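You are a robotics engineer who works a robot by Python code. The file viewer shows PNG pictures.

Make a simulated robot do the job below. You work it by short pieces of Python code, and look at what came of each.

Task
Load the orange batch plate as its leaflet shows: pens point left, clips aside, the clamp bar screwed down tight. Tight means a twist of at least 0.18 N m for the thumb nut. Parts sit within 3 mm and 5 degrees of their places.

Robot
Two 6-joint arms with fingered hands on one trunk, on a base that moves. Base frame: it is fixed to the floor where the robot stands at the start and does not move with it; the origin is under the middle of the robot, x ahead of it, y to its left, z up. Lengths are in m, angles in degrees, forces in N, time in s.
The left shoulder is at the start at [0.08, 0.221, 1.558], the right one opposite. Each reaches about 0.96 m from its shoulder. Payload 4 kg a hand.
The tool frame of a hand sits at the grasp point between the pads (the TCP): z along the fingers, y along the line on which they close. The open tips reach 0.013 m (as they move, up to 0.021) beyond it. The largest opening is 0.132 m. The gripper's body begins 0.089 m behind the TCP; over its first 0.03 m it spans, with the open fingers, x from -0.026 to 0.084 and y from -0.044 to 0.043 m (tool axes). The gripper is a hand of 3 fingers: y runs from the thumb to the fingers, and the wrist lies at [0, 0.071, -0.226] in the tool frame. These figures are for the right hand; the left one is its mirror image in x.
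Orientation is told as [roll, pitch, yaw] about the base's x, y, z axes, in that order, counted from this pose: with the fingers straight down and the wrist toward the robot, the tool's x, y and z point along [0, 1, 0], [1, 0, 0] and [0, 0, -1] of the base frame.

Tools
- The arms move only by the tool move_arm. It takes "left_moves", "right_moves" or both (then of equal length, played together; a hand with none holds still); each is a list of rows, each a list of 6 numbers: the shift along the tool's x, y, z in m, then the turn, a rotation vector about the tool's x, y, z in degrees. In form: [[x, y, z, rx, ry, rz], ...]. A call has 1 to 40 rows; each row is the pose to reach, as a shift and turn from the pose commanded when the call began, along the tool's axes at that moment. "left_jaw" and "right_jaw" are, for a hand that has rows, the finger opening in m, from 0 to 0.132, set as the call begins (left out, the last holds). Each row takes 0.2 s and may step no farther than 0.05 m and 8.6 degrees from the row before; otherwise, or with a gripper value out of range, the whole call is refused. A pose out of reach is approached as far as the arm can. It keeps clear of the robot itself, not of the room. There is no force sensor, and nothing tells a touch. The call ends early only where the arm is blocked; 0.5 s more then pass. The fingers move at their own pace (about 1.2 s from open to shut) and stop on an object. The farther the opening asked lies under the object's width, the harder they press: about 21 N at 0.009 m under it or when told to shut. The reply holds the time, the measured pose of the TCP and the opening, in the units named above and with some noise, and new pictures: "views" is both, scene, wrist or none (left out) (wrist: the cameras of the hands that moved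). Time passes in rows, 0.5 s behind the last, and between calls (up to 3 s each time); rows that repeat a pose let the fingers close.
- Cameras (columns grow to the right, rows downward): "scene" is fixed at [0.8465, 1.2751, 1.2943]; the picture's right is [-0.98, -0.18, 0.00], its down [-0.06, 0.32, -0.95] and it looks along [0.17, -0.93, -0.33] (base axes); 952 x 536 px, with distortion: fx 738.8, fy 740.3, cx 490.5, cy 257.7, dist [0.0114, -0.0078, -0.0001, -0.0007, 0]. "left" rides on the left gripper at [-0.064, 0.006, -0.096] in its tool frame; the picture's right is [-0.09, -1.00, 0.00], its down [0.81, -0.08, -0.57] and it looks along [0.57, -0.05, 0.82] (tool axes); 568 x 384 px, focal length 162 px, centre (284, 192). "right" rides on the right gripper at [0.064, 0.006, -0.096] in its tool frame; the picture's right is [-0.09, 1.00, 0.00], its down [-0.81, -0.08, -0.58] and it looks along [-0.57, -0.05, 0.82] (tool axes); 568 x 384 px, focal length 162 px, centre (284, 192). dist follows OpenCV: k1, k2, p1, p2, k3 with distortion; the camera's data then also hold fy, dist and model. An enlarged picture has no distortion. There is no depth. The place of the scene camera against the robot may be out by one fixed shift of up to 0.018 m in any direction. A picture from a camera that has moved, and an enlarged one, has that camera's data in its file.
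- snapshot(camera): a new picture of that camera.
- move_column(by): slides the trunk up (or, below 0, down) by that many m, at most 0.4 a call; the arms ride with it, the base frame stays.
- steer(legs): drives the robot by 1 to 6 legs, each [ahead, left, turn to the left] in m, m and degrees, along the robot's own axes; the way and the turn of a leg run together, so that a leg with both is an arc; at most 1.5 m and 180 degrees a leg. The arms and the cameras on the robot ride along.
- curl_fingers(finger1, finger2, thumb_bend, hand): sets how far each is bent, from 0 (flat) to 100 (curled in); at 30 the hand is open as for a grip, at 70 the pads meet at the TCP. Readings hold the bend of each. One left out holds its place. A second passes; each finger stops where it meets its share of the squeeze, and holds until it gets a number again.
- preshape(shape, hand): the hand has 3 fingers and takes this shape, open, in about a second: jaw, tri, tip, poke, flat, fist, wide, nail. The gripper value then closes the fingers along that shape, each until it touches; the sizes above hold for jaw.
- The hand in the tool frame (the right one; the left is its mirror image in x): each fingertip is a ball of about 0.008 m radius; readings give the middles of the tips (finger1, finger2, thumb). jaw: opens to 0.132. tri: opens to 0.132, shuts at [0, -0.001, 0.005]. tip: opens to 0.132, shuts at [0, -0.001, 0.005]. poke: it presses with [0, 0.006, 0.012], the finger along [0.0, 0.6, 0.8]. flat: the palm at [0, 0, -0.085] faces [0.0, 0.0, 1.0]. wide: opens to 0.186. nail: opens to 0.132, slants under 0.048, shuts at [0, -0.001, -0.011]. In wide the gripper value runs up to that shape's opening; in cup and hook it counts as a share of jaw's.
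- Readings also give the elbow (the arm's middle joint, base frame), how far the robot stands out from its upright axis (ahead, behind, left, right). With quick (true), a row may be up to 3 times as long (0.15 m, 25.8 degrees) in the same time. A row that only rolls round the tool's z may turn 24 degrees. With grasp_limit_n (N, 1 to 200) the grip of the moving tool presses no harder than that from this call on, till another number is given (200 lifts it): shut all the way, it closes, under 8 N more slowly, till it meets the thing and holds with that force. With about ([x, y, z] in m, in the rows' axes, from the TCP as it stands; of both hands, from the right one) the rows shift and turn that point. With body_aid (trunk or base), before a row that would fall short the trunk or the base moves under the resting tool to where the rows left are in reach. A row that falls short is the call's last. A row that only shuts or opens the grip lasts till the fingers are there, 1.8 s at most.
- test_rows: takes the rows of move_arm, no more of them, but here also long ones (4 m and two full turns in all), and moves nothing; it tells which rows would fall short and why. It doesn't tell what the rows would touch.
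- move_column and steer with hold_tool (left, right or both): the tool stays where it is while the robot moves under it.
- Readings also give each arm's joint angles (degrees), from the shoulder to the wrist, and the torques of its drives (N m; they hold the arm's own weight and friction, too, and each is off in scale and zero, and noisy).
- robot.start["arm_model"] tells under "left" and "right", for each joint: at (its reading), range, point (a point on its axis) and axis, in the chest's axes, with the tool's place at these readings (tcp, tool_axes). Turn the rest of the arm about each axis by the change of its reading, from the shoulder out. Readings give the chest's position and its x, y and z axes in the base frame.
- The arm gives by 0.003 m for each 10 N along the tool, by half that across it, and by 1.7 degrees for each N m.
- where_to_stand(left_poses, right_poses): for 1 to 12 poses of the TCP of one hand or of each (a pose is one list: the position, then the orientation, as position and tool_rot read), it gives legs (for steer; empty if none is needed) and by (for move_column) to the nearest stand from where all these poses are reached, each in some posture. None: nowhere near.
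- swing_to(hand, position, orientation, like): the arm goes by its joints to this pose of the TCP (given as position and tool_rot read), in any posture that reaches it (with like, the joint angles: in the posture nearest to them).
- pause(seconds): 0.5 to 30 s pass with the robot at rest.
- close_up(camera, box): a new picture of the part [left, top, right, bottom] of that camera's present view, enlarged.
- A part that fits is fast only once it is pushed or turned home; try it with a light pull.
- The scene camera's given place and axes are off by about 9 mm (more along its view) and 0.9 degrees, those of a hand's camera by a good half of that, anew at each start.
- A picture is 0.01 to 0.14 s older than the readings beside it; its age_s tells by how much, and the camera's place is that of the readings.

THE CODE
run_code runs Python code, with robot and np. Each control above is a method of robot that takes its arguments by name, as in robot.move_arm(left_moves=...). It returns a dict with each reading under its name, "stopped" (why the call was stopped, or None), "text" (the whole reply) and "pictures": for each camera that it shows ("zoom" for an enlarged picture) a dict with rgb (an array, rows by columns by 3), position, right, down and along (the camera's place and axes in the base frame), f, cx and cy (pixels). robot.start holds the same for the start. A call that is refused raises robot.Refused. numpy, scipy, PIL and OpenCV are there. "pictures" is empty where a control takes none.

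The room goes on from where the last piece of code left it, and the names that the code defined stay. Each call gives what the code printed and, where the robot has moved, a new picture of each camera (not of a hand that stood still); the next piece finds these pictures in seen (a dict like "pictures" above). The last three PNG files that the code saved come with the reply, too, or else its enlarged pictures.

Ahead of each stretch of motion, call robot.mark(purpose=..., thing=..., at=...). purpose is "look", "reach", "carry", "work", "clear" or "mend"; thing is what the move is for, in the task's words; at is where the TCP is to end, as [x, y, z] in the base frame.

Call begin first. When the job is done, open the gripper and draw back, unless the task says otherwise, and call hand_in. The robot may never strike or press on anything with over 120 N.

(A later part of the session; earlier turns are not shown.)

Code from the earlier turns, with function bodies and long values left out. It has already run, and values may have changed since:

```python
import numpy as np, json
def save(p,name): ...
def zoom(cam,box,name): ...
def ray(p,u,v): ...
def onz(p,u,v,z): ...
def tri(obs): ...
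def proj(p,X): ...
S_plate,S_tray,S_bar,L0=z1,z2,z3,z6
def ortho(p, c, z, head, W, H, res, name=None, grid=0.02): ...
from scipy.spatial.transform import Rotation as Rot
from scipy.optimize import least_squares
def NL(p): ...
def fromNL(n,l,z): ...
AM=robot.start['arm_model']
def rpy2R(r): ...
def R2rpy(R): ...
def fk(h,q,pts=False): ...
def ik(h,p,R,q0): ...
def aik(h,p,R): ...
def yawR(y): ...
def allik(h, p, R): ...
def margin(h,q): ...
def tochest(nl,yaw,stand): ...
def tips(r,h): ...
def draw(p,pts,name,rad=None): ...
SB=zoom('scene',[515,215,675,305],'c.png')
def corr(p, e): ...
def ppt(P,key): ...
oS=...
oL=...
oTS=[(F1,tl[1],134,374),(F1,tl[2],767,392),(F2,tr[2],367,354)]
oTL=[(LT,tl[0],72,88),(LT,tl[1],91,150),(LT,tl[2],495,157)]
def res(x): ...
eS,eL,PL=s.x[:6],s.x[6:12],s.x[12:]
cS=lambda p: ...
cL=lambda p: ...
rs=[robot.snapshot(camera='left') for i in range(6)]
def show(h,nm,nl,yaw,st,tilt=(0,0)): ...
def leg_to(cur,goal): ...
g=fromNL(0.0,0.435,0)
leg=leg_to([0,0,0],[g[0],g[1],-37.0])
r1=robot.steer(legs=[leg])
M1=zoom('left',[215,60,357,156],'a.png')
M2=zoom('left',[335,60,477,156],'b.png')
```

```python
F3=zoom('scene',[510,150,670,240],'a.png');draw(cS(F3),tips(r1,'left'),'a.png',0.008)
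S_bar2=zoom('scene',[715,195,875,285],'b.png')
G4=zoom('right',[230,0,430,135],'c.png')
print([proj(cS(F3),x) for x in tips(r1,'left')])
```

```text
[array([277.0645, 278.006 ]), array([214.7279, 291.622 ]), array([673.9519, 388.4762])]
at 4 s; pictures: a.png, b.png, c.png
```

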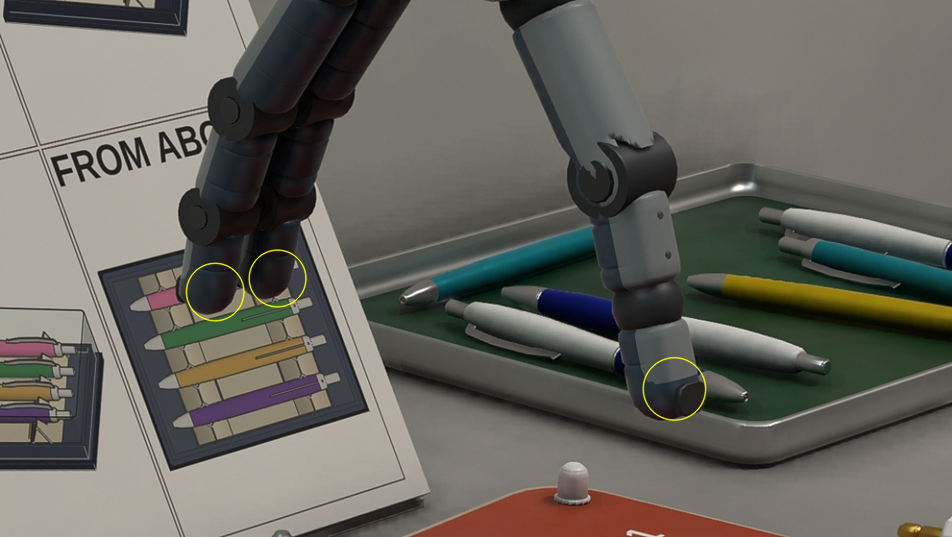

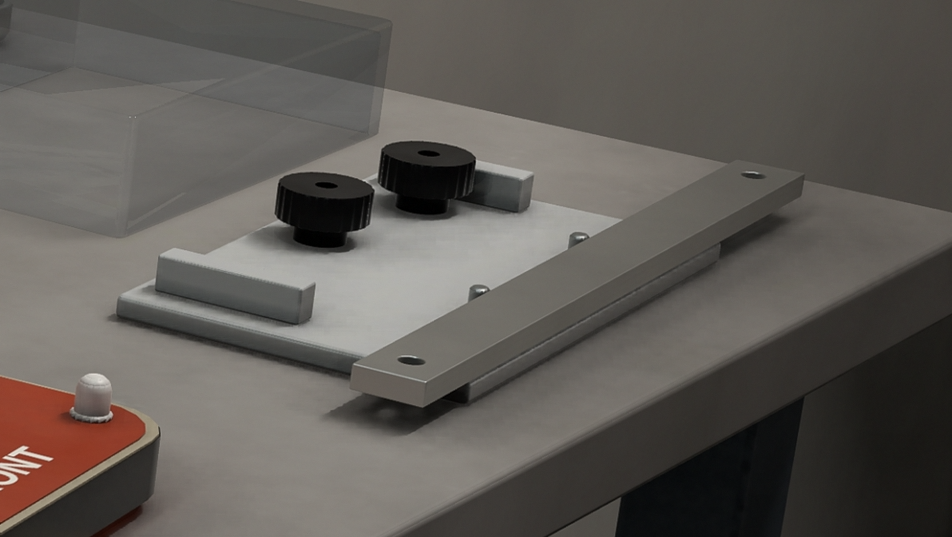

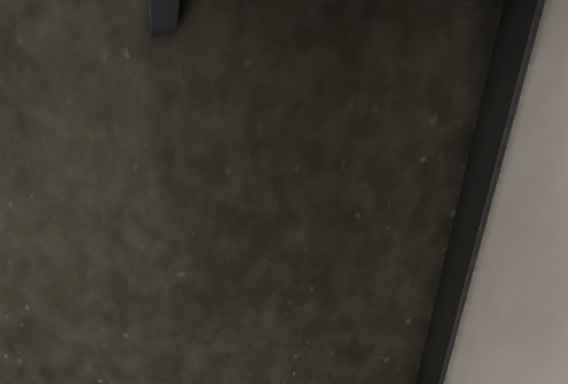

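```python
views={}  # view id -> hand
OBS=[]    # (cam, view, pic, key or 3D point, u, v, sigma)
for p,k,u,v in oS: OBS.append(('scene',None,p,k,u,v,1.0))
for p,k,u,v in oL: OBS.append(('left','L1',p,k,u,v,1.0))
for p,k,u,v in [(M1,('C','b','r'),78,78),(M1,('C','b','l'),94,194),(M1,('R',1,'b'),139,78),(M1,('R',1,'f'),228,79),(M1,('R',2,'b'),278,80),(M1,('R',2,'f'),366,81),(M1,('R',3,'b'),417,81),(M1,('R',3,'f'),503,82),(M1,('R',4,'b'),555,83),
 (M1,('L',1,'b'),165,196),(M1,('L',1,'f'),218,197),(M1,('L',2,'b'),291,197),(M1,('L',2,'f'),343,198),(M1,('L',3,'b'),417,199),(M1,('L',3,'f'),468,199),(M1,('L',4,'b'),543,200),(M1,('S','b'),41,307),
 (M2,('R',4,'f'),161,84),(M2,('R',5,'b'),211,85),(M2,('R',5,'f'),298,86),(M2,('R',6,'b'),348,86),(M2,('R',6,'f'),433,88),(M2,('C','f','r'),493,88),(M2,('C','f','l'),434,203),(M2,('L',6,'f'),363,203),(M2,('L',6,'b'),313,202),(M2,('L',5,'f'),238,202),(M2,('L',5,'b'),188,201),(M2,('L',4,'f'),113,200),(M2,('S','f'),508,315)]:
    OBS.append(('left','L2',p,k,u,v,1.0))
tl1=tips(r1,'left')
for p,X,u,v in oTS+[(F3,tl1[0],270,274),(F3,tl1[1],210,288),(F3,tl1[2],664,387)]: OBS.append(('scene',None,p,X,u,v,6))
for p,X,u,v in oTL: OBS.append(('left','L1',p,X,u,v,5))
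E={'scene':eS.copy(),'left':eL.copy(),'right':np.zeros(6)};EV={};FP={}
PRI={'scene':np.array([.012,.012,.018,.7,.7,.7]),'left':np.array([.003,.003,.006,.4,.4,.4]),'right':np.array([.003,.003,.006,.4,.4,.4])}
def cp(cam,p,view=None):
    q=corr(p,E[cam])
    return corr(q,EV[view]) if view in EV else q
def BA(verbose=True):
    global PL
    vs=sorted({o[1] for o in OBS if o[1]});fs=sorted({o[3] for o in OBS if isinstance(o[3],str)})
    for f in fs:
        if f not in FP: FP[f]=tri([(cp(o[0],o[2]),o[4],o[5]) for o in OBS if isinstance(o[3],str) and o[3]==f])[0]
    x0=np.r_[E['scene'],E['left'],E['right'],PL,np.concatenate([EV.get(v,np.zeros(6)) for v in vs]),np.concatenate([FP[f] for f in fs]) if fs else []]
    n0=18+len(PL);n1=n0+6*len(vs);sv=np.array([.0003]*3+[.08]*3)
    def res(x):
        e={'scene':x[:6],'left':x[6:12],'right':x[12:18]};P=x[18:n0];ev={v:x[n0+6*i:n0+6*i+6] for i,v in enumerate(vs)};fp={f:x[n1+3*i:n1+3*i+3] for i,f in enumerate(fs)}
        cache={};r=[]
        for cam,view,p,k,u,v,sg in OBS:
            if id(p) not in cache:
                q=corr(p,e[cam]);cache[id(p)]=corr(q,ev[view]) if view else q
            X=fp[k] if isinstance(k,str) else ppt(P,k) if isinstance(k,tuple) else k
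            r+=list((proj(cache[id(p)],X)-(u,v))/sg)
        for c in e: r+=list(e[c]/PRI[c])
        for v in vs: r+=list(ev[v]/sv)
        return np.array(r)
    sc=np.r_[([.01]*3+[1]*3)*3,.01,.01,.01,1,[.01]*8,([.01]*3+[1]*3)*len(vs),[.01]*(3*len(fs))]
    s=least_squares(res,x0,x_scale=sc,loss='soft_l1',f_scale=2)
    x=s.x;sd=np.sqrt(np.diag(np.linalg.inv(s.jac.T@s.jac)))
    E['scene'],E['left'],E['right']=x[:6],x[6:12],x[12:18];PL=x[18:n0]
    for i,v in enumerate(vs): EV[v]=x[n0+6*i:n0+6*i+6]
    for i,f in enumerate(fs): FP[f]=x[n1+3*i:n1+3*i+3]
    if verbose:
        for i,c in enumerate(E): print(c,E[c],'+-',sd[6*i:6*i+6])
        print('PL',PL,'\n +-',sd[18:n0])
        for v in vs: print(v,EV[v])
        for i,f in enumerate(fs): print(f,FP[f],NL(FP[f]),sd[n1+3*i:n1+3*i+3])
        rr=s.fun[:2*len(OBS)].reshape(-1,2);print('rms',np.sqrt((rr**2).mean()))
        for o,q in zip(OBS,rr):
            if np.abs(q).max()>2.5: print('out',o[0],o[1],o[3],q)
BA()
print('leg',[NL(onz(G4,*q,0)) for q in [(152,35),(175,33)]],'wall',[NL(onz(G4,*q,0)) for q in [(500,0),(418,380)]],[NL(onz(G4,*q,0.1)) for q in [(544,0),(445,380)]])
```

```text
scene [-0.0102 -0.0039 -0.0136 -0.9169  0.0616  0.2198] +- [0.0028 0.0026 0.0034 0.1091 0.1237 0.0974]
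left [ 0.0012  0.0017  0.0073 -0.1913  0.0054  0.1079] +- [0.0007 0.0009 0.0007 0.1969 0.1084 0.1181]
right [-0.  0. -0. -0. -0. -0.] +- [0.003 0.003 0.006 0.4   0.4   0.4  ]
PL [  0.8344   0.1469   0.8828 -32.256    0.0339   0.013    0.0069   0.0108   0.1107   0.1218   0.0349   0.0259] 
 +- [0.0006 0.0008 0.0007 0.1271 0.0001 0.     0.     0.0001 0.0003 0.0003 0.0002 0.0002]
L1 [ 0.0001 -0.0001  0.      0.0176  0.0248  0.0054]
L2 [-0.      0.0001 -0.     -0.0252 -0.0246 -0.0011]
rms 0.6857456290366317
leg [array([0.444 , 0.0955, 0.    ]), array([0.4795, 0.094 , 0.    ])] wall [array([0.9657, 0.078 , 0.    ]), array([ 0.969, -0.48 ,  0.   ])] [array([0.9727, 0.0508, 0.1   ]), array([ 0.9696, -0.4526,  0.1   ])]
at 4 s; pictures: none, as the robot has not moved
```

```python
ST={'r':r1};CMD={}
def meas(h,r=None):
    r=r or ST['r'];return np.array(r[h+'_position'],float),rpy2R(r[h+'_tool_rot'])
def chest(r=None):
    r=r or ST['r'];A=np.array(r['chest axes'],float).T;U,_,Vt=np.linalg.svd(A);return np.array(r['chest position'],float),U@Vt
def w2c(p,R,ch=None):
    c,A=ch or chest();return A.T@(p-c),A.T@R
def c2w(p,R,ch=None):
    c,A=ch or chest();return A@p+c,A@R
def ikw(h,p,R,ch=None):
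    s=allik(h,*w2c(np.array(p,float),R,ch));return s[0] if s else None
def pose(n,l,z,yawNL,tx=0,ty=0):
    return fromNL(n,l,z),yawR(yawNL-36.5)@Rot.from_rotvec([tx,ty,0],degrees=True).as_matrix()
def ang(Ra,Rb): return np.degrees(Rot.from_matrix(Ra.T@Rb).magnitude())
from scipy.interpolate import PchipInterpolator,CubicSpline
from scipy.spatial.transform import Slerp
def resample(dense,ds=0.045,da=8.0,ease=True,n=None):
    c=[0]+[max(np.linalg.norm(b[0]-a[0])/ds,ang(a[1],b[1])/da) for a,b in zip(dense,dense[1:])];s=np.cumsum(c)+1e-9*np.arange(len(c));T=s[-1]
    if n is None: n=max(1,int(np.ceil(T+(1.0 if ease and T>1.5 else 0))))
    w=np.ones(n)
    if ease and n>=3: w[0]=w[-1]=0.5
    t=np.cumsum(w)/w.sum()*T
    sl=Slerp(s,Rot.from_matrix([d[1] for d in dense]));P=np.array([d[0] for d in dense])
    return [(np.array([np.interp(x,s,P[:,i]) for i in range(3)]),sl(min(x,T)).as_matrix()) for x in t]
def jdense(h,poses,m=60,ch=None):
    # joint-space spline through poses; ends exact
    Q=np.array([ikw(h,*x,ch) for x in poses]);d=np.r_[0,np.cumsum([np.linalg.norm(b[0]-a[0])+ang(a[1],b[1])/400 for a,b in zip(poses,poses[1:])])]
    f=PchipInterpolator(d,Q);out=[]
    dp=np.array([x[0]-c2w(*fk(h,q),ch)[0] for x,q in zip(poses,Q)])
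    for t in np.linspace(0,d[-1],m):
        p,R=c2w(*fk(h,f(t)),ch);out.append((p+[np.interp(t,d,dp[:,i]) for i in range(3)],R))
    out[0]=poses[0];out[-1]=poses[-1];return out
def cdense(poses,m=60):
    d=np.r_[0,np.cumsum([np.linalg.norm(b[0]-a[0])+ang(a[1],b[1])/400+1e-6 for a,b in zip(poses,poses[1:])])]
    f=PchipInterpolator(d,np.array([x[0] for x in poses]));sl=Slerp(d,Rot.from_matrix([x[1] for x in poses]))
    return [(f(t),sl(min(t,d[-1])).as_matrix()) for t in np.linspace(0,d[-1],m)]
def rows_of(start,path):
    p0,R0_=start;rows=[];prev=np.zeros(3)
    for p,R in path:
        v=Rot.from_matrix(R0_.T@R).as_rotvec(degrees=True);a=np.linalg.norm(v)
        if a>1e-6:
            c=[v*(a+360*k)/a for k in (-1,0,1)];v=min(c,key=lambda x:np.linalg.norm(x-prev))
        prev=v;rows.append([float(x) for x in np.r_[R0_.T@(p-p0),v]])
    return rows
def handpts(h,op=0.03):
    sx=1 if h=='right' else -1;o=op/2+0.008
    return [((0,o,0.003),.012),((0,-o,0.003),.01),((0,0.028+o*.4,-0.045),.022),((0,-0.026-o*.4,-0.045),.014),((0,0,-0.115),.048),((0,0.035,-0.17),.045),((0,0.071,-0.226),.06),((sx*0.068,0.006,-0.105),.02)]
def clear(h,p,R,op=0.03):
    best={}
    for c,r in handpts(h,op):
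        n,l,z=NL(p+R@np.array(c));D={}
        D['wall']=0.978+0.014*(l-0.25)-n-r
        def board(n0,l0,l1):
            u=np.array([0.151,0.268]);Lb=np.linalg.norm(u);u/=Lb;t=np.clip((n-n0)*u[0]+(z-0.86)*u[1],0,Lb)
            return np.linalg.norm([n-n0-t*u[0],z-0.86-t*u[1],l-np.clip(l,l0,l1)])-r
        D['leaf2']=board(0.79,0.49,0.92);D['leaf1']=board(0.57,0.99,1.42)
        def box(a,b): return np.linalg.norm(np.array([n,l,z])-np.clip([n,l,z],a,b))-r
        D['box']=box([0.583,0.105,0.86],[0.707,0.277,0.901]);D['nuts']=box([0.43,0.12,0.86],[0.56,0.4,0.89])
        D['studs']=min(box([0.455,0.635,0.88],[0.467,0.647,0.909]),box([0.698,0.652,0.88],[0.71,0.664,0.909]))
        for k,v in D.items(): best[k]=min(best.get(k,9),v)
    return best
def report(h,path,op=0.03,ch=None,full=False):
    mm=99;C={};Dm=0
    for p,R in path:
        q=ikw(h,p,R,ch);m=-99 if q is None else margin(h,q);mm=min(mm,m);c=clear(h,p,R,op)
        for k,v in c.items(): C[k]=min(C.get(k,9),round(float(v),3))
        if full: print(NL(p).round(3),(R2rpy(R)+[0,0,36.5]).round(0),None if q is None else q.round(0))
    print(h,len(path),'rows, joint margin %.1f'%mm,C)
def brief(r,h):
    p,R=meas(h,r);print('t',r['time_s'],'stopped',r['stopped'],h,NL(p),'rot',r[h+'_tool_rot'],'w',r[h+'_grip_width'],'q',r[h+'_joint angles'],'trunk',r['trunk travel left (down, up)'][1])
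    if h in CMD: print('   err tool',(CMD[h][1].T@(p-CMD[h][0])*1000).round(1),Rot.from_matrix(CMD[h][1].T@R).as_rotvec(degrees=True).round(2))
def go(h,path,jaw=None,**kw):
    a={h+'_moves':rows_of(CMD[h],path)}
    if jaw is not None: a[h+'_jaw']=jaw
    r=robot.move_arm(**a,**kw);ST['r']=r;CMD[h]=path[-1]
    if r['stopped']: print(r['text'])
    brief(r,h);return r
def mark(purpose,thing,p): robot.mark(purpose=purpose,thing=thing,at=[float(x) for x in p])
CMD['left']=(meas('left')[0],yawR(-37.0));CMD['right']=(meas('right')[0],yawR(-37.0))
pathL=resample(jdense('left',[CMD['left'],pose(0.47,0.96,1.01,-12),pose(0.13,1.2,1.03,-5)]))
report('left',pathL,0.132,full=True)
print(robot.test_rows(left_moves=rows_of(CMD['left'],pathL))['text'])
```

```text
Traceback (most recent call last):
  File "code22", line 80, in <module>
    pathL=resample(jdense('left',[CMD['left'],pose(0.47,0.96,1.01,-12),pose(0.13,1.2,1.03,-5)]))
                   ~~~~~~^^^^^^^^^^^^^^^^^^^^^^^^^^^^^^^^^^^^^^^^^^^^^^^^^^^^^^^^^^^^^^^^^^^^^^
  File "code22", line 27, in jdense
    Q=np.array([ikw(h,*x,ch) for x in poses]);d=np.r_[0,np.cumsum([np.linalg.norm(b[0]-a[0])+ang(a[1],b[1])/400 for a,b in zip(poses,poses[1:])])]
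ValueError: setting an array element with a sequence. The requested array has an inhomogeneous shape after 1 dimensions. The detected shape was (3,) + inhomogeneous part.
at 4 s; pictures: none, as the robot has not moved
```

```python
def aik(h,p,R):
    W=p+R@np.array([0,0.0708,-0.2256]);D=np.linalg.norm(W-np.array(AM[h]['point'][1]))
    return None if D>0.3769+0.3442-0.0001 else D
for x in [CMD['left'],pose(0.47,0.96,1.01,-12),pose(0.13,1.2,1.03,-5)]: print(ikw('left',*x))
pathL=resample(jdense('left',[CMD['left'],pose(0.47,0.96,1.01,-22),pose(0.13,1.2,1.03,-5)]))
report('left',pathL,0.132,full=True)
print(robot.test_rows(left_moves=rows_of(CMD['left'],pathL))['text'])
```

```text
None
[  31.8912   24.7647    0.       71.7504  -31.941  -123.4578  -54.8881]
[  77.7652   25.637     0.       73.471   -40.6265 -101.9522  -90.0182]
Traceback (most recent call last):
  File "code23", line 5, in <module>
    pathL=resample(jdense('left',[CMD['left'],pose(0.47,0.96,1.01,-22),pose(0.13,1.2,1.03,-5)]))
                   ~~~~~~^^^^^^^^^^^^^^^^^^^^^^^^^^^^^^^^^^^^^^^^^^^^^^^^^^^^^^^^^^^^^^^^^^^^^^
  File "code22", line 27, in jdense
    Q=np.array([ikw(h,*x,ch) for x in poses]);d=np.r_[0,np.cumsum([np.linalg.norm(b[0]-a[0])+ang(a[1],b[1])/400 for a,b in zip(poses,poses[1:])])]
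ValueError: setting an array element with a sequence. The requested array has an inhomogeneous shape after 1 dimensions. The detected shape was (3,) + inhomogeneous part.
at 4 s; pictures: none, as the robot has not moved
```

```python
def chest(r=None):
    r=r or ST['r'];A=np.array(r['chest axes'],float).T;U,_,Vt=np.linalg.svd(A);A=U@Vt
    c=np.mean([np.array(r[h+'_position'])-A@fk(h,r[h+'_joint angles'])[0] for h in ('left','right')],0)
    return c,A
print(chest()[0],r1['chest position'])
def ikw(h,p,R,ch=None,soft=0.004):
    pc,Rc=w2c(np.array(p,float),R,ch);d=pc+Rc@np.array([0,0.0708,-0.2256])-np.array(AM[h]['point'][1]);D=np.linalg.norm(d)
    if 0.7205<D<0.7205+soft: pc=pc-d/D*(D-0.7205)
    s=allik(h,pc,Rc);return s[0] if s else None
pathL=resample(jdense('left',[CMD['left'],pose(0.50,0.98,1.02,-22),pose(0.13,1.27,1.04,-5)]))
report('left',pathL,0.132,full=True)
print(robot.test_rows(left_moves=rows_of(CMD['left'],pathL))['text'])
```

```text
[0.2681 0.3508 1.5564] [0.2678, 0.3534, 1.558]
[0.645 0.685 0.984] [-0. -1. -4.] [   2.   49.    0.   25.   -3. -113.   -6.]
[0.643 0.729 0.985] [-0. -3. -9.] [   6.   45.    0.   33.   -9. -114.  -16.]
[0.634 0.772 0.988] [  0.  -4. -14.] [   9.   41.    0.   41.  -15. -115.  -25.]
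[0.62  0.813 0.994] [  1.  -4. -18.] [  13.   38.    0.   48.  -20. -116.  -33.]
[0.601 0.852 1.   ] [  2.  -4. -20.] [  16.   35.    0.   54.  -24. -117.  -41.]
[0.577 0.888 1.007] [  2.  -3. -22.] [  20.   33.    0.   59.  -28. -117.  -48.]
[0.551 0.923 1.013] [  2.  -2. -23.] [  24.   31.    0.   63.  -32. -117.  -55.]
[0.522 0.956 1.018] [  1.  -1. -23.] [  28.   30.    0.   65.  -34. -117.  -60.]
[0.492 0.988 1.02 ] [ -0.   0. -22.] [  33.   30.    0.   66.  -36. -117.  -65.]
[0.461 1.019 1.021] [ -2.   1. -20.] [  37.   30.    0.   66.  -36. -117.  -68.]
[0.43  1.049 1.022] [ -3.   1. -18.] [  42.   30.    0.   66.  -37. -116.  -72.]
[0.397 1.079 1.023] [ -4.   1. -17.] [  47.   30.    0.   66.  -38. -114.  -75.]
[0.364 1.108 1.024] [ -5.   1. -16.] [  52.   30.    0.   65.  -38. -112.  -78.]
[0.33  1.136 1.025] [ -5.   0. -14.] [  56.   31.    0.   64.  -39. -110.  -81.]
[0.296 1.163 1.026] [ -4.   0. -13.] [  61.   32.    0.   63.  -39. -108.  -83.]
[0.26  1.189 1.028] [ -4.   0. -11.] [  65.   33.    0.   61.  -40. -105.  -84.]
[0.224 1.214 1.03 ] [ -3.   0. -10.] [  69.   35.    0.   59.  -40. -102.  -85.]
[0.187 1.238 1.034] [-2.  0. -8.] [  73.   36.    0.   57.  -40. -100.  -86.]
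[0.149 1.26  1.038] [-1.  0. -6.] [ 77.  38.   0.  54. -40. -97. -86.]
[0.13 1.27 1.04] [ 0.  0. -5.] [ 79.  39.   0.  52. -40. -95. -86.]
left 20 rows, joint margin -2.4 {'wall': 0.213, 'leaf2': 0.11, 'leaf1': 0.074, 'box': 0.369, 'nuts': 0.287, 'studs': 0.064}
left hand would fall short: row 4, 5, 6, 7, 8, 9, 10, 11, 12, 13, 14, 15, 16, 17, 18, 19, 20 (row 4: joint 5 at its end (1 is at the shoulder); short by 0.032 m and 3.0 degrees; another posture of the arm reaches the last pose; with body_aid the robot looks for a place from which the rows are in reach)
left fingertips at the last pose, as now bent (base frame): [[0.907, 0.888, 1.039], [0.923, 0.906, 1.039], [0.803, 0.995, 1.04]]
at 4 s; pictures: scene
```

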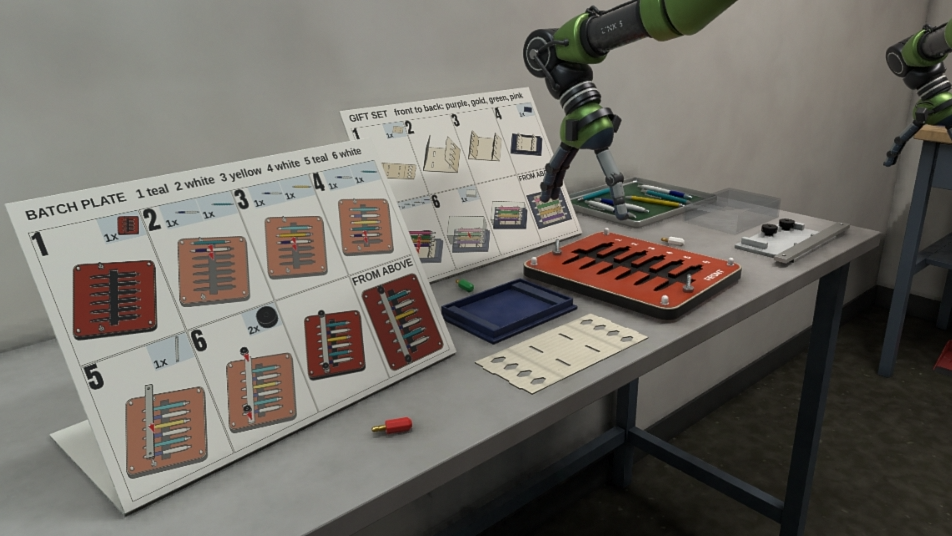

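```python
pathL=resample(jdense('left',[CMD['left'],pose(0.50,0.99,1.02,-34),pose(0.13,1.27,1.04,-8)]))
report('left',pathL,0.132)
print(robot.test_rows(left_moves=rows_of(CMD['left'],pathL))['text'])
p2=resample(jdense('left',[CMD['left'],pose(0.13,1.27,1.04,-8)]));report('left',p2,0.132)
```

```text
left 21 rows, joint margin 3.2 {'wall': 0.212, 'leaf2': 0.106, 'leaf1': 0.081, 'box': 0.364, 'nuts': 0.283, 'studs': 0.063}
every row is in reach
left fingertips at the last pose, as now bent (base frame): [[0.904, 0.885, 1.039], [0.92, 0.902, 1.039], [0.806, 0.998, 1.04]]
left 22 rows, joint margin 3.6 {'wall': 0.21, 'leaf2': 0.106, 'leaf1': -0.009, 'box': 0.369, 'nuts': 0.289, 'studs': 0.065}
at 4 s; pictures: scene
```

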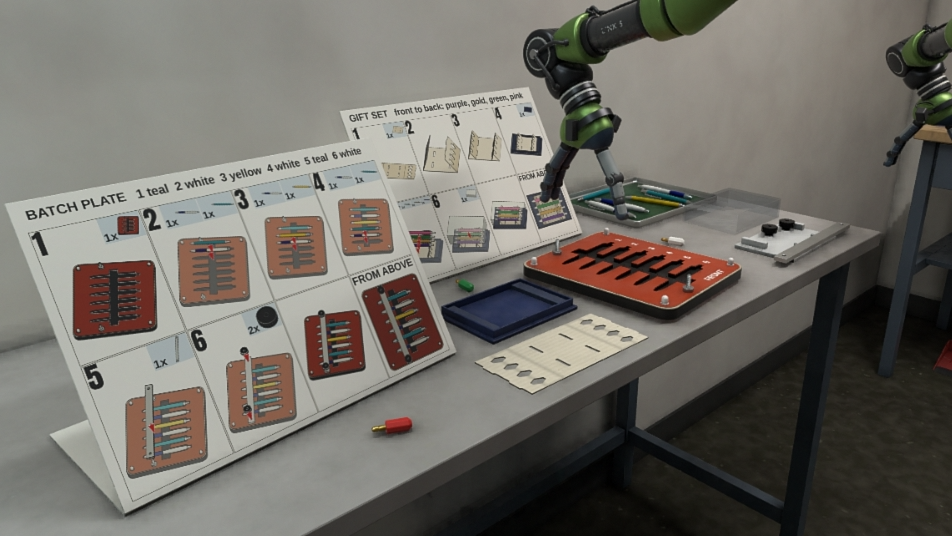

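```python
goalR=pose(0.46,0.18,0.985,87)
dR=jdense('right',[CMD['right'],pose(0.47,-0.02,0.985,50),goalR]);pathR=resample(dR,n=len(pathL));report('right',pathR,0.08)
t=robot.test_rows(right_moves=rows_of(CMD['right'],pathR));print(t['text'])
if 'every row' in t['text']:
    mark('reach','teal pen',goalR[0])
    r=robot.preshape(shape='nail',hand='right');print(r['right_fingertips'],r['right_grip_width'],r['right_bend'])
    r2=robot.move_arm(left_moves=rows_of(CMD['left'],pathL),right_moves=rows_of(CMD['right'],pathR),right_jaw=0.023);ST['r']=r2
    CMD['left']=pathL[-1];CMD['right']=pathR[-1];print(r2['text']);brief(r2,'left');brief(r2,'right')
```

```text
right 21 rows, joint margin 8.5 {'wall': 0.393, 'leaf2': 0.425, 'leaf1': 0.725, 'box': 0.113, 'nuts': 0.08, 'studs': 0.402}
every row is in reach
right fingertips at the last pose, as now bent (base frame): [[0.515, -0.063, 0.982], [0.533, -0.078, 0.982], [0.429, -0.186, 0.983]]
[[0.0112, 0.0743, 0.0049], [-0.0118, 0.0744, 0.0049], [0.0, -0.075, 0.0038]] 0.1319 [30.0, 30.0, 30.0]
time_s: 10.1
left_position: [0.8586, 0.9463, 1.0443]
left_tool_rot: [0.0, 0.1, -44.5]
left_grip_width: 0.1321
left_shape: jaw
left_bend: [30.0, 30.0, 30.0]
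left_fingertips: [[-0.0119, 0.0736, 0.0058], [0.0131, 0.0741, 0.0052], [-0.0001, -0.075, 0.0038]]
left_joint angles: [79.6, 38.2, 0.0, 55.7, -40.1, -94.7, -90.3]
left_joint torques: [0.49, 18.49, -0.44, 10.84, -0.4, 0.03, -0.25]
left_elbow: [0.6528, 0.6639, 1.2872]
right_position: [0.4778, -0.1281, 0.9859]
right_tool_rot: [-0.1, 0.0, 50.4]
right_grip_width: 0.023
right_shape: nail
right_bend: [68.0, 68.0, 48.0]
right_fingertips: [[0.0121, 0.0206, -0.0101], [-0.012, 0.0198, -0.01], [-0.0003, -0.0206, -0.012]]
right_joint angles: [-4.5, 0.7, 0.0, 100.6, -40.8, -103.0, -91.8]
right_joint torques: [0.37, 9.62, -0.15, 7.38, -0.53, 0.0, -0.23]
right_elbow: [0.2301, 0.113, 1.1849]
left joints allow a turn about the tool's z of: [80.0, -50.0]
right joints allow a turn about the tool's z of: [20.0, -80.0]
trunk travel left (down, up): [-0.811, 0.029]
robot x, y, heading: [0.2644, 0.3569, -37.0]
stands out: [0.509, 0.29, 0.868, 0.336]
chest position: [0.2664, 0.3579, 1.5578]
chest axes: [[0.7987, -0.6017, -0.0015], [0.6017, 0.7987, -0.0016], [0.0022, 0.0004, 1.0]]
t 10.1 stopped None left [0.1273 1.2714 1.0443] rot [0.0, 0.1, -44.5] w 0.1321 q [79.6, 38.2, 0.0, 55.7, -40.1, -94.7, -90.3] trunk 0.029
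   err tool [ 1.  -2.9 -4.3] [ 0.1 -0.  -0. ]
t 10.1 stopped None right [0.4603 0.1812 0.9859] rot [-0.1, 0.0, 50.4] w 0.023 q [-4.5, 0.7, 0.0, 100.6, -40.8, -103.0, -91.8] trunk 0.029
   err tool [-0.2  1.2 -0.9] [ 0.  -0.1  0.1]
at 10 s; pictures: scene, right, left
```

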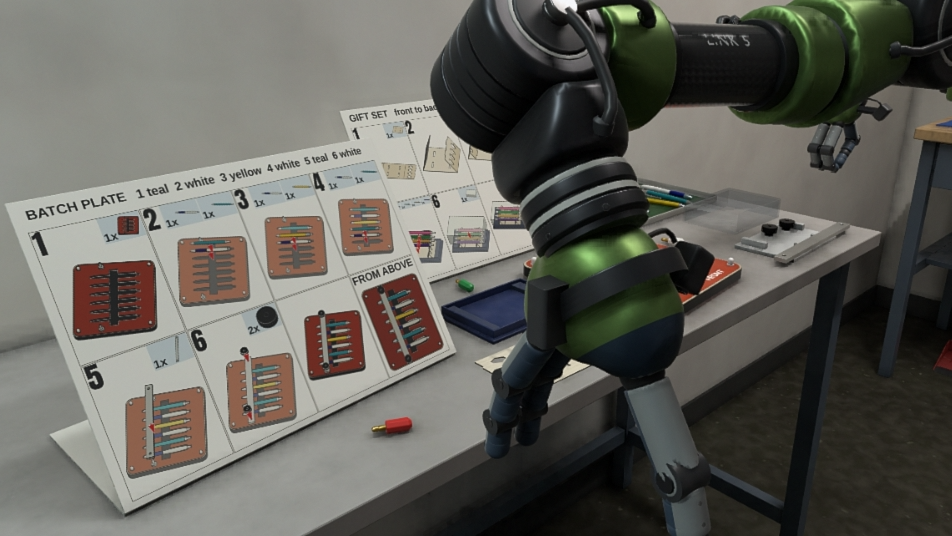

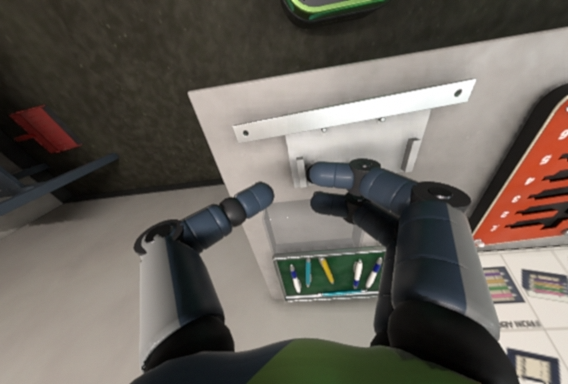

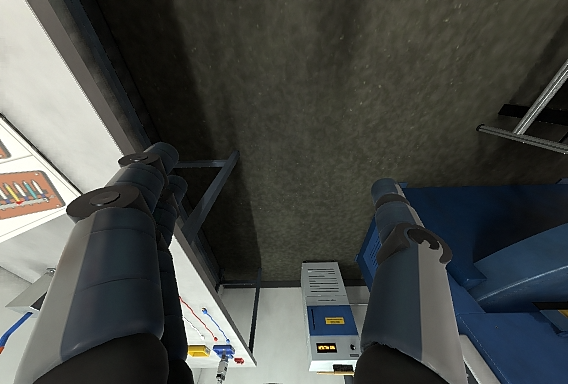

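```python
H1=zoom('scene',[760,90,920,180],'a.png');draw(cp('scene',H1),tips(r2,'right'),'a.png',0.008)
H2=zoom('right',[225,140,367,236],'b.png');draw(H2,tips(r2,'right'),'b.png',0.008)
H3=zoom('right',[265,235,395,323],'c.png')
Rfull3=seen['right']
```

```text
at 10 s; pictures: a.png, b.png, c.png
```

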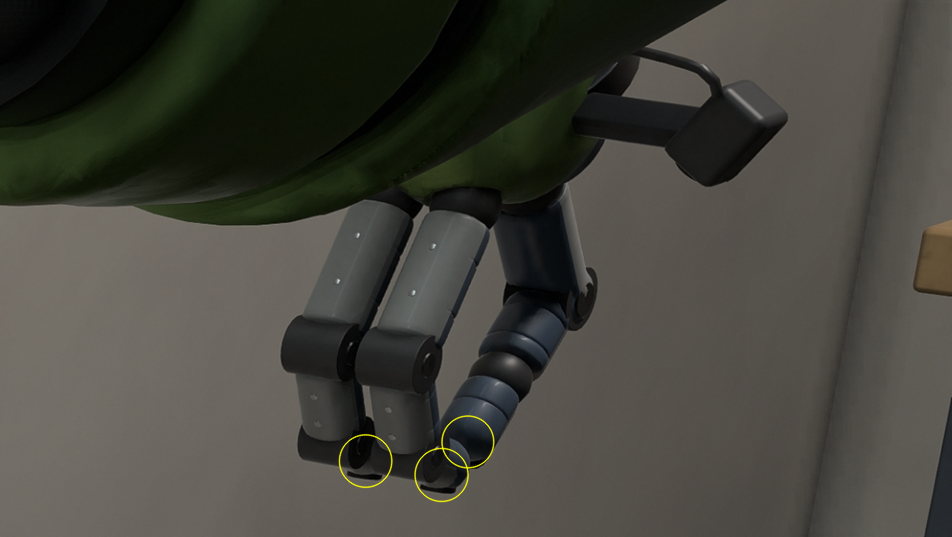

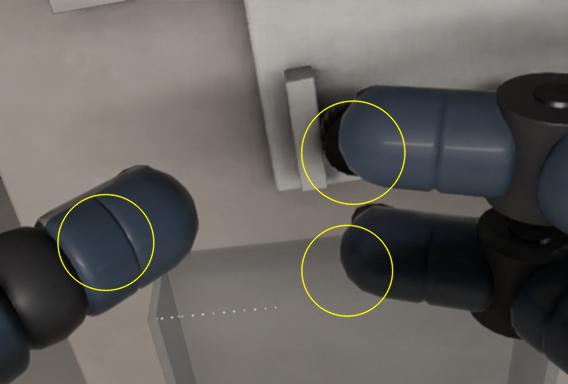

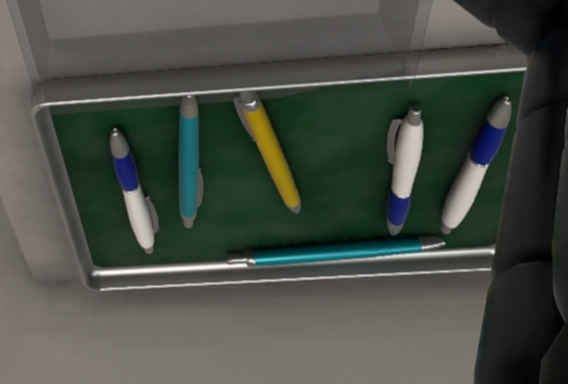

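```python
H4=zoom('right',[215,95,335,176],'a.png');H5=zoom('right',[370,60,490,141],'b.png');H6=zoom('right',[458,160,568,260],'c.png')
```

```text
at 10 s; pictures: a.png, b.png, c.png
```

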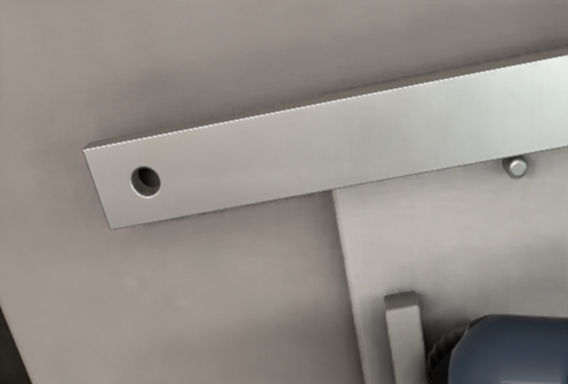

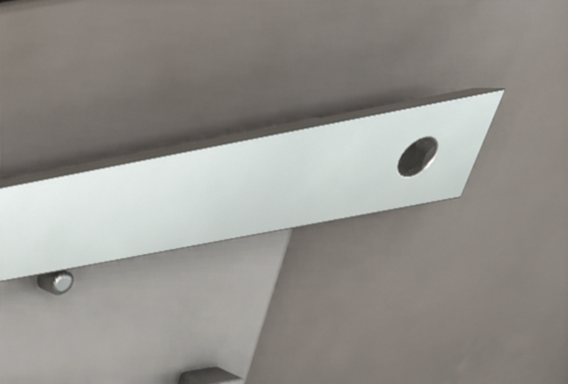

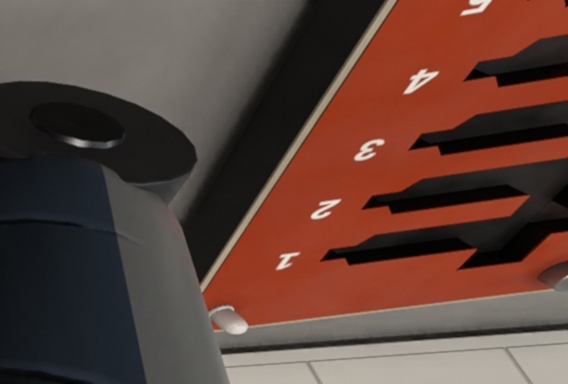

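```python
def add(cam,view,p,d,sg=1.0):
    for k,(u,v) in d.items(): OBS.append((cam,view,p,k,u,v,sg))
add('scene',None,S_bar2,{'hole1':(411,360),'hole2':(753,175),'barLb':(351,362),'barLf':(426,381),'barRb':(736,160),'barRf':(805,174),'pin1':(479,288),'pin2':(579,236)})
add('right','R1',H4,{'hole2':(146,181),'barRf':(83,150),'barRb':(110,229),'pin2':(517,168)})
add('right','R1',H5,{'hole1':(418,156),'barLf':(504,89),'barLb':(461,196),'pin1':(62,283)})
add('right','R1',H3,{'wCtip':(115,129),'wAtip':(507,98),'tFtip':(445,243),'wBbut':(416,111)},1.5)
add('scene',None,S_tray,{'wCtip':(786,254),'wAtip':(449,367),'tFtip':(105,271),'wBbut':(528,336)},1.5)
add('right','R1',H6,{'capBR':(240,326),('C','b','r'):(458,269)},2);add('scene',None,SB,{'capBR':(543,80)},2)
t2=tips(r2,'right')
for X,q in zip(t2,[(388,139),(384,253),(153,215)]): OBS.append(('right','R1',H2,X,*q,6))
OBS.append(('scene',None,H1,t2[2],468,441,5))
BA()
print(np.linalg.norm(FP['hole1']-FP['hole2']),np.linalg.norm(FP['barLb']-FP['barLf']))
h3=cp('right',H3,'R1')
print('rim back',[NL(onz(h3,*q,0.875)) for q in [(100,290),(490,271)]])
print('table corner back',[NL(onz(h3,*q,0.86)) for q in [(36,279)]])
R3=cp('right',Rfull3,'R1');print('table front',[NL(onz(R3,*q,0.86)) for q in [(188,92),(567,28)]])
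print('wall floor',[NL(onz(R3,*q,0.0)) for q in [(50,203),(220,184)]])
```

```text
scene [-0.0114 -0.0055 -0.0156 -1.0024  0.1032  0.2861] +- [0.0026 0.0023 0.0031 0.0908 0.1138 0.0804]
left [ 0.0014  0.0018  0.0076 -0.2257  0.0075  0.0996] +- [0.0006 0.0009 0.0007 0.196  0.108  0.117 ]
right [-0.0052  0.0035 -0.002  -0.1694 -0.5758  0.2166] +- [0.0008 0.0008 0.0013 0.1772 0.1623 0.139 ]
PL [  0.8344   0.1473   0.8825 -32.2528   0.034    0.013    0.0069   0.0108   0.1108   0.1219   0.0349   0.026 ] 
 +- [0.0006 0.0008 0.0006 0.1254 0.0001 0.     0.     0.0001 0.0003 0.0003 0.0002 0.0002]
L1 [ 0.0001 -0.0001  0.      0.0094  0.0276  0.0023]
L2 [-0.0001  0.0001 -0.     -0.0182 -0.0273  0.0017]
R1 [-0.      0.     -0.     -0.0066 -0.0188  0.0084]
barLb [0.5936 0.0422 0.8761] [0.4521 0.387  0.8761] [0.0006 0.0009 0.0007]
barLf [0.5757 0.0544 0.876 ] [0.4305 0.3862 0.876 ] [0.0006 0.001  0.0007]
barRb [ 0.4368 -0.1803  0.8763] [0.4583 0.1149 0.8763] [0.0009 0.001  0.0011]
barRf [ 0.4193 -0.1678  0.8765] [0.4369 0.1145 0.8765] [0.0009 0.0009 0.0011]
capBR [ 0.878  -0.0093  0.8935] [0.7113 0.5148 0.8935] [0.0009 0.0011 0.0008]
hole1 [0.5767 0.0373 0.8762] [0.4414 0.373  0.8762] [0.0006 0.0009 0.0007]
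hole2 [ 0.436  -0.1626  0.8768] [0.4472 0.1286 0.8768] [0.0009 0.0009 0.0011]
pin1 [ 0.5445 -0.0335  0.8757] [0.4576 0.2969 0.8757] [0.0006 0.0008 0.0007]
pin2 [ 0.504  -0.0911  0.8756] [0.4593 0.2266 0.8756] [0.0007 0.0007 0.0008]
tFtip [ 0.9476 -0.2759  0.87  ] [0.9258 0.3418 0.87  ] [0.0012 0.0014 0.001 ]
wAtip [ 0.8238 -0.1718  0.87  ] [0.7644 0.352  0.87  ] [0.0009 0.001  0.0009]
wBbut [ 0.797  -0.21    0.8716] [0.7656 0.3053 0.8716] [0.0009 0.0011 0.0009]
wCtip [ 0.7007 -0.3378  0.8701] [0.7642 0.1452 0.8701] [0.001  0.0014 0.0011]
rms 0.6447341819811429
0.24444537079417486 0.021596065312331107
rim back [array([0.9555, 0.1093, 0.875 ]), array([0.9621, 0.374 , 0.875 ])]
table corner back [array([0.9694, 0.0597, 0.86  ])]
table front [array([0.394 , 0.0695, 0.86  ]), array([0.4019, 0.4679, 0.86  ])]
wall floor [array([ 0.9675, -1.9779,  0.    ]), array([ 1.0058, -0.4316,  0.    ])]
at 10 s; pictures: none, as the robot has not moved
```

```python
mark('reach','teal pen',fromNL(0.78,0.175,0.985))
r=robot.preshape(shape='jaw',hand='right')
r3=robot.steer(legs=[[0.32,-0.002,0.0]]);ST['r']=r3;print(r3['text'])
print(NL(np.r_[r3['robot x, y, heading'][:2],0]),NL(chest()[0]),NL(np.array(r3['left_position'])),NL(np.array(r3['right_position'])))
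```

```text
time_s: 13.8
left_position: [1.1016, 0.7631, 1.0454]
left_tool_rot: [-0.1, 0.2, -44.1]
left_grip_width: 0.1321
left_shape: jaw
left_bend: [30.0, 30.0, 30.0]
left_fingertips: [[-0.0119, 0.0736, 0.0058], [0.0131, 0.0741, 0.0052], [-0.0001, -0.075, 0.0038]]
left_joint angles: [79.6, 38.2, 0.0, 55.7, -40.1, -94.7, -90.3]
left_joint torques: [0.19, 17.94, -0.58, 10.93, -0.39, 0.21, -0.28]
left_elbow: [0.8978, 0.4759, 1.2842]
right_position: [0.7287, -0.315, 0.9872]
right_tool_rot: [-0.1, 0.0, 50.7]
right_grip_width: 0.1316
right_shape: jaw
right_bend: [30.0, 30.0, 30.0]
right_fingertips: [[0.0121, 0.0725, 0.005], [-0.0116, 0.0724, 0.0048], [-0.0002, -0.0753, 0.0038]]
right_joint angles: [-4.5, 0.8, 0.0, 100.6, -40.8, -103.0, -91.8]
right_joint torques: [-0.11, 9.01, -0.42, 7.54, -0.55, -0.13, -0.2]
right_elbow: [0.4787, -0.0741, 1.1837]
trunk travel left (down, up): [-0.811, 0.029]
robot x, y, heading: [0.5127, 0.1673, -36.6]
stands out: [0.51, 0.29, 0.868, 0.346]
chest position: [0.5162, 0.17, 1.5584]
chest axes: [[0.8022, -0.597, -0.0025], [0.597, 0.8022, -0.0017], [0.003, -0.0002, 1.0]]
[0.3126 0.4395 0.    ] [0.3153 0.4422 1.5574] [0.4316 1.2687 1.0454] [0.7731 0.1802 0.9872]
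at 14 s; pictures: scene, right, left
```

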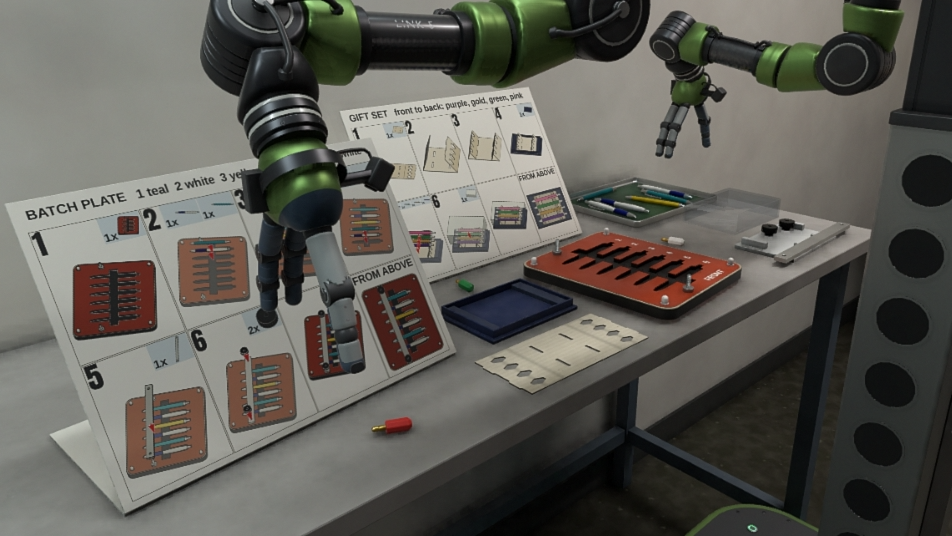

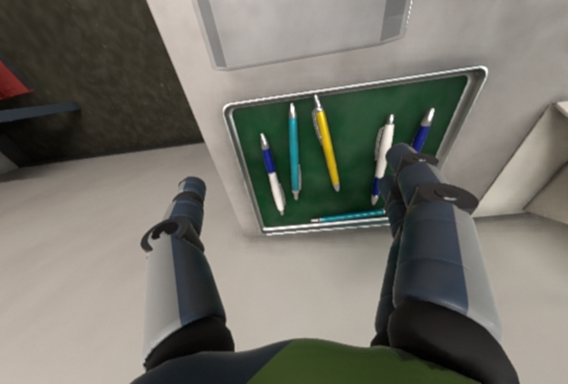

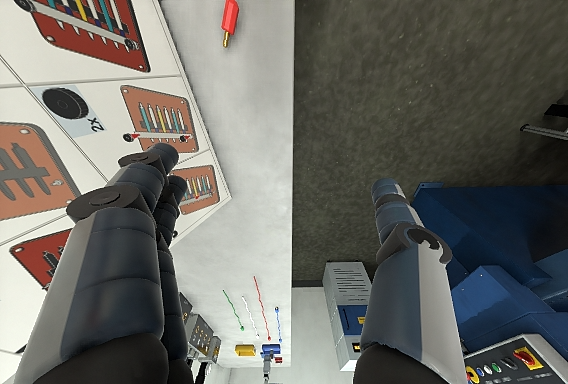

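```python
Rfull4=seen['right']
K1=zoom('right',[220,85,405,215],'a.png');K2=zoom('right',[335,90,475,225],'b.png');K3=zoom('right',[250,170,400,250],'c.png')
K4=robot.close_up(camera='scene',box=[610,100,770,190])['pictures']['zoom']
for k in (K1,K2,K3):
    q=cp('right',k);print({n:np.round(proj(q,FP[n]),1) for n in ('wCtip','wAtip','wBbut')})
```

```text
{'wCtip': array([129.6, 142.8]), 'wAtip': array([635.7,  64.8]), 'wBbut': array([514.4,  87.7])}
{'wCtip': array([-127.8,  123.2]), 'wAtip': array([359.6,  48.1]), 'wBbut': array([242.7,  70.1])}
{'wCtip': array([ 38.7, -98.3]), 'wAtip': array([ 687.5, -198.3]), 'wBbut': array([ 531.9, -169. ])}
at 14 s; pictures: a.png, b.png, c.png
```

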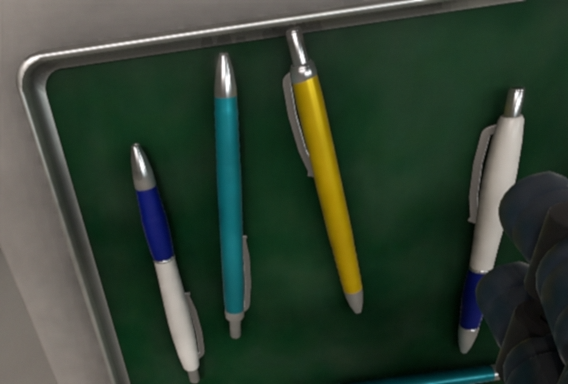

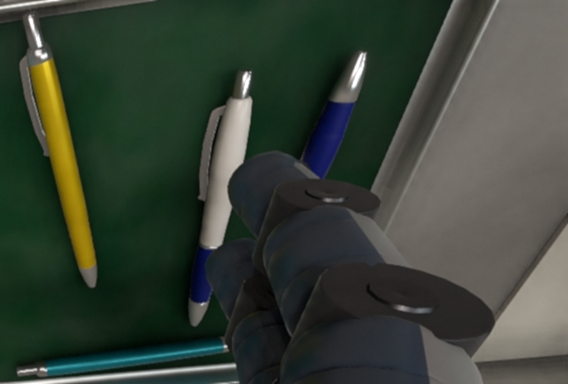

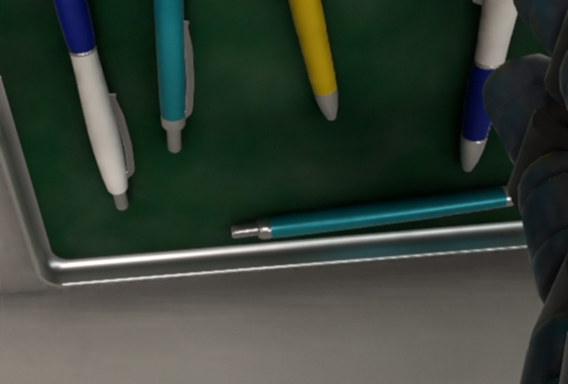

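```python
add('right','R2',K1,{'wCtip':(135,145),'tNtip':(223,54),'tNbut':(235,335),'yTip':(359,312),'wBbut':(516,91),'wBtip':(465,351)},1.3)
add('right','R2',K2,{'wAtip':(363,53),'yTip':(92,286)},1.3)
add('right','R2',K3,{'wCbut':(122,206),'tFbut':(233,232),'tNbut':(174,149),'wBtip':(469,170)},1.3)
add('right','R1',H3,{'tNbut':(189,224),'yTip':(297,211),'wCbut':(150,249),'tFbut':(229,262),'wBtip':(393,234),'tNtip':(189,97)},2)
add('scene',None,S_tray,{'tNbut':(485,214),'wCbut':(465,185),'yTip':(388,251),'wBtip':(204,263),'tFbut':(333,198)},2)
BA()
k1=cp('right',K1,'R2')
im,bkT=ortho(k1,fromNL(0.83,0.22,0)[:2],0.870,-36.5,0.28,0.22,0.0003,'a.png')
k3=cp('right',K3,'R2');print('rim',[NL(onz(k3,*q,0.875)) for q in [(62,285),(520,247)]],'wall',[NL(onz(k3,*q,0.86)) for q in [(5,293)]])
t3=tips(r3,'right');draw(cp('right',K2,'R2'),t3,'b.png',0.008);draw(cp('scene',K4),t3,'c.png',0.008)
```

```text
scene [-0.0102 -0.0055 -0.0189 -1.0222  0.0119  0.2789] +- [0.0022 0.0022 0.0025 0.0872 0.0953 0.0803]
left [ 0.0017  0.0024  0.0079 -0.2644  0.047   0.033 ] +- [0.0006 0.0009 0.0007 0.1966 0.1062 0.1138]
right [-0.0059  0.004  -0.0024 -0.0521 -0.549   0.0638] +- [0.0007 0.0007 0.0011 0.1421 0.1552 0.1223]
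PL [  0.8345   0.1482   0.8823 -32.1727   0.034    0.013    0.007    0.0108   0.111    0.1221   0.0349   0.0261] 
 +- [0.0006 0.0008 0.0006 0.1205 0.0001 0.     0.     0.0001 0.0002 0.0003 0.0002 0.0002]
L1 [ 0.0001 -0.0001  0.      0.0202  0.0235 -0.0019]
L2 [-0.      0.0001 -0.     -0.0306 -0.0215  0.0032]
R1 [ 0.0002  0.0001  0.0001 -0.0076  0.0276  0.0421]
R2 [-0.0002 -0.0001 -0.0001  0.0056 -0.0472 -0.0393]
barLb [0.5935 0.0429 0.8759] [0.4516 0.3875 0.8759] [0.0006 0.0008 0.0007]
barLf [0.5756 0.055  0.8758] [0.4299 0.3866 0.8758] [0.0006 0.0008 0.0007]
barRb [ 0.4366 -0.1811  0.8757] [0.4586 0.1141 0.8757] [0.0007 0.0009 0.001 ]
barRf [ 0.419  -0.1686  0.8758] [0.4371 0.1137 0.8758] [0.0008 0.0009 0.0011]
capBR [ 0.8784 -0.0084  0.8932] [0.7111 0.5157 0.8932] [0.0008 0.0011 0.0008]
hole1 [0.5766 0.0379 0.8759] [0.4409 0.3734 0.8759] [0.0006 0.0008 0.0007]
hole2 [ 0.4357 -0.1633  0.8762] [0.4474 0.1279 0.8762] [0.0007 0.0008 0.001 ]
pin1 [ 0.5444 -0.0333  0.8754] [0.4574 0.297  0.8754] [0.0006 0.0007 0.0007]
pin2 [ 0.5039 -0.0911  0.8752] [0.4593 0.2265 0.8752] [0.0006 0.0007 0.0008]
tFbut [ 0.8684 -0.3916  0.8705] [0.931  0.2018 0.8705] [0.0011 0.0012 0.0011]
tFtip [ 0.9485 -0.2754  0.8696] [0.9263 0.3428 0.8696] [0.001  0.0013 0.0009]
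tNbut [ 0.8106 -0.3776  0.8701] [0.8762 0.1786 0.8701] [0.001  0.0011 0.0011]
tNtip [ 0.7033 -0.286   0.8719] [0.7354 0.1884 0.8719] [0.001  0.0008 0.0016]
wAtip [ 0.8248 -0.1715  0.8698] [0.765  0.3528 0.8698] [0.0008 0.0009 0.0008]
wBbut [ 0.7977 -0.2101  0.871 ] [0.7662 0.3056 0.871 ] [0.0008 0.0008 0.0008]
wBtip [ 0.913  -0.2914  0.8697] [0.9072 0.3088 0.8697] [0.0011 0.0009 0.001 ]
wCbut [ 0.818  -0.4177  0.871 ] [0.906  0.1508 0.871 ] [0.0011 0.0013 0.0012]
wCtip [ 0.7016 -0.3379  0.8696] [0.765  0.1457 0.8696] [0.0009 0.0009 0.0011]
yTip [ 0.8463 -0.3192  0.8695] [0.8702 0.2469 0.8695] [0.001  0.0009 0.001 ]
rms 0.6223822575779054
rim [array([0.9522, 0.1125, 0.875 ]), array([0.9556, 0.3382, 0.875 ])] wall [array([0.9716, 0.0744, 0.86  ])]
at 14 s; pictures: a.png, b.png, c.png
```

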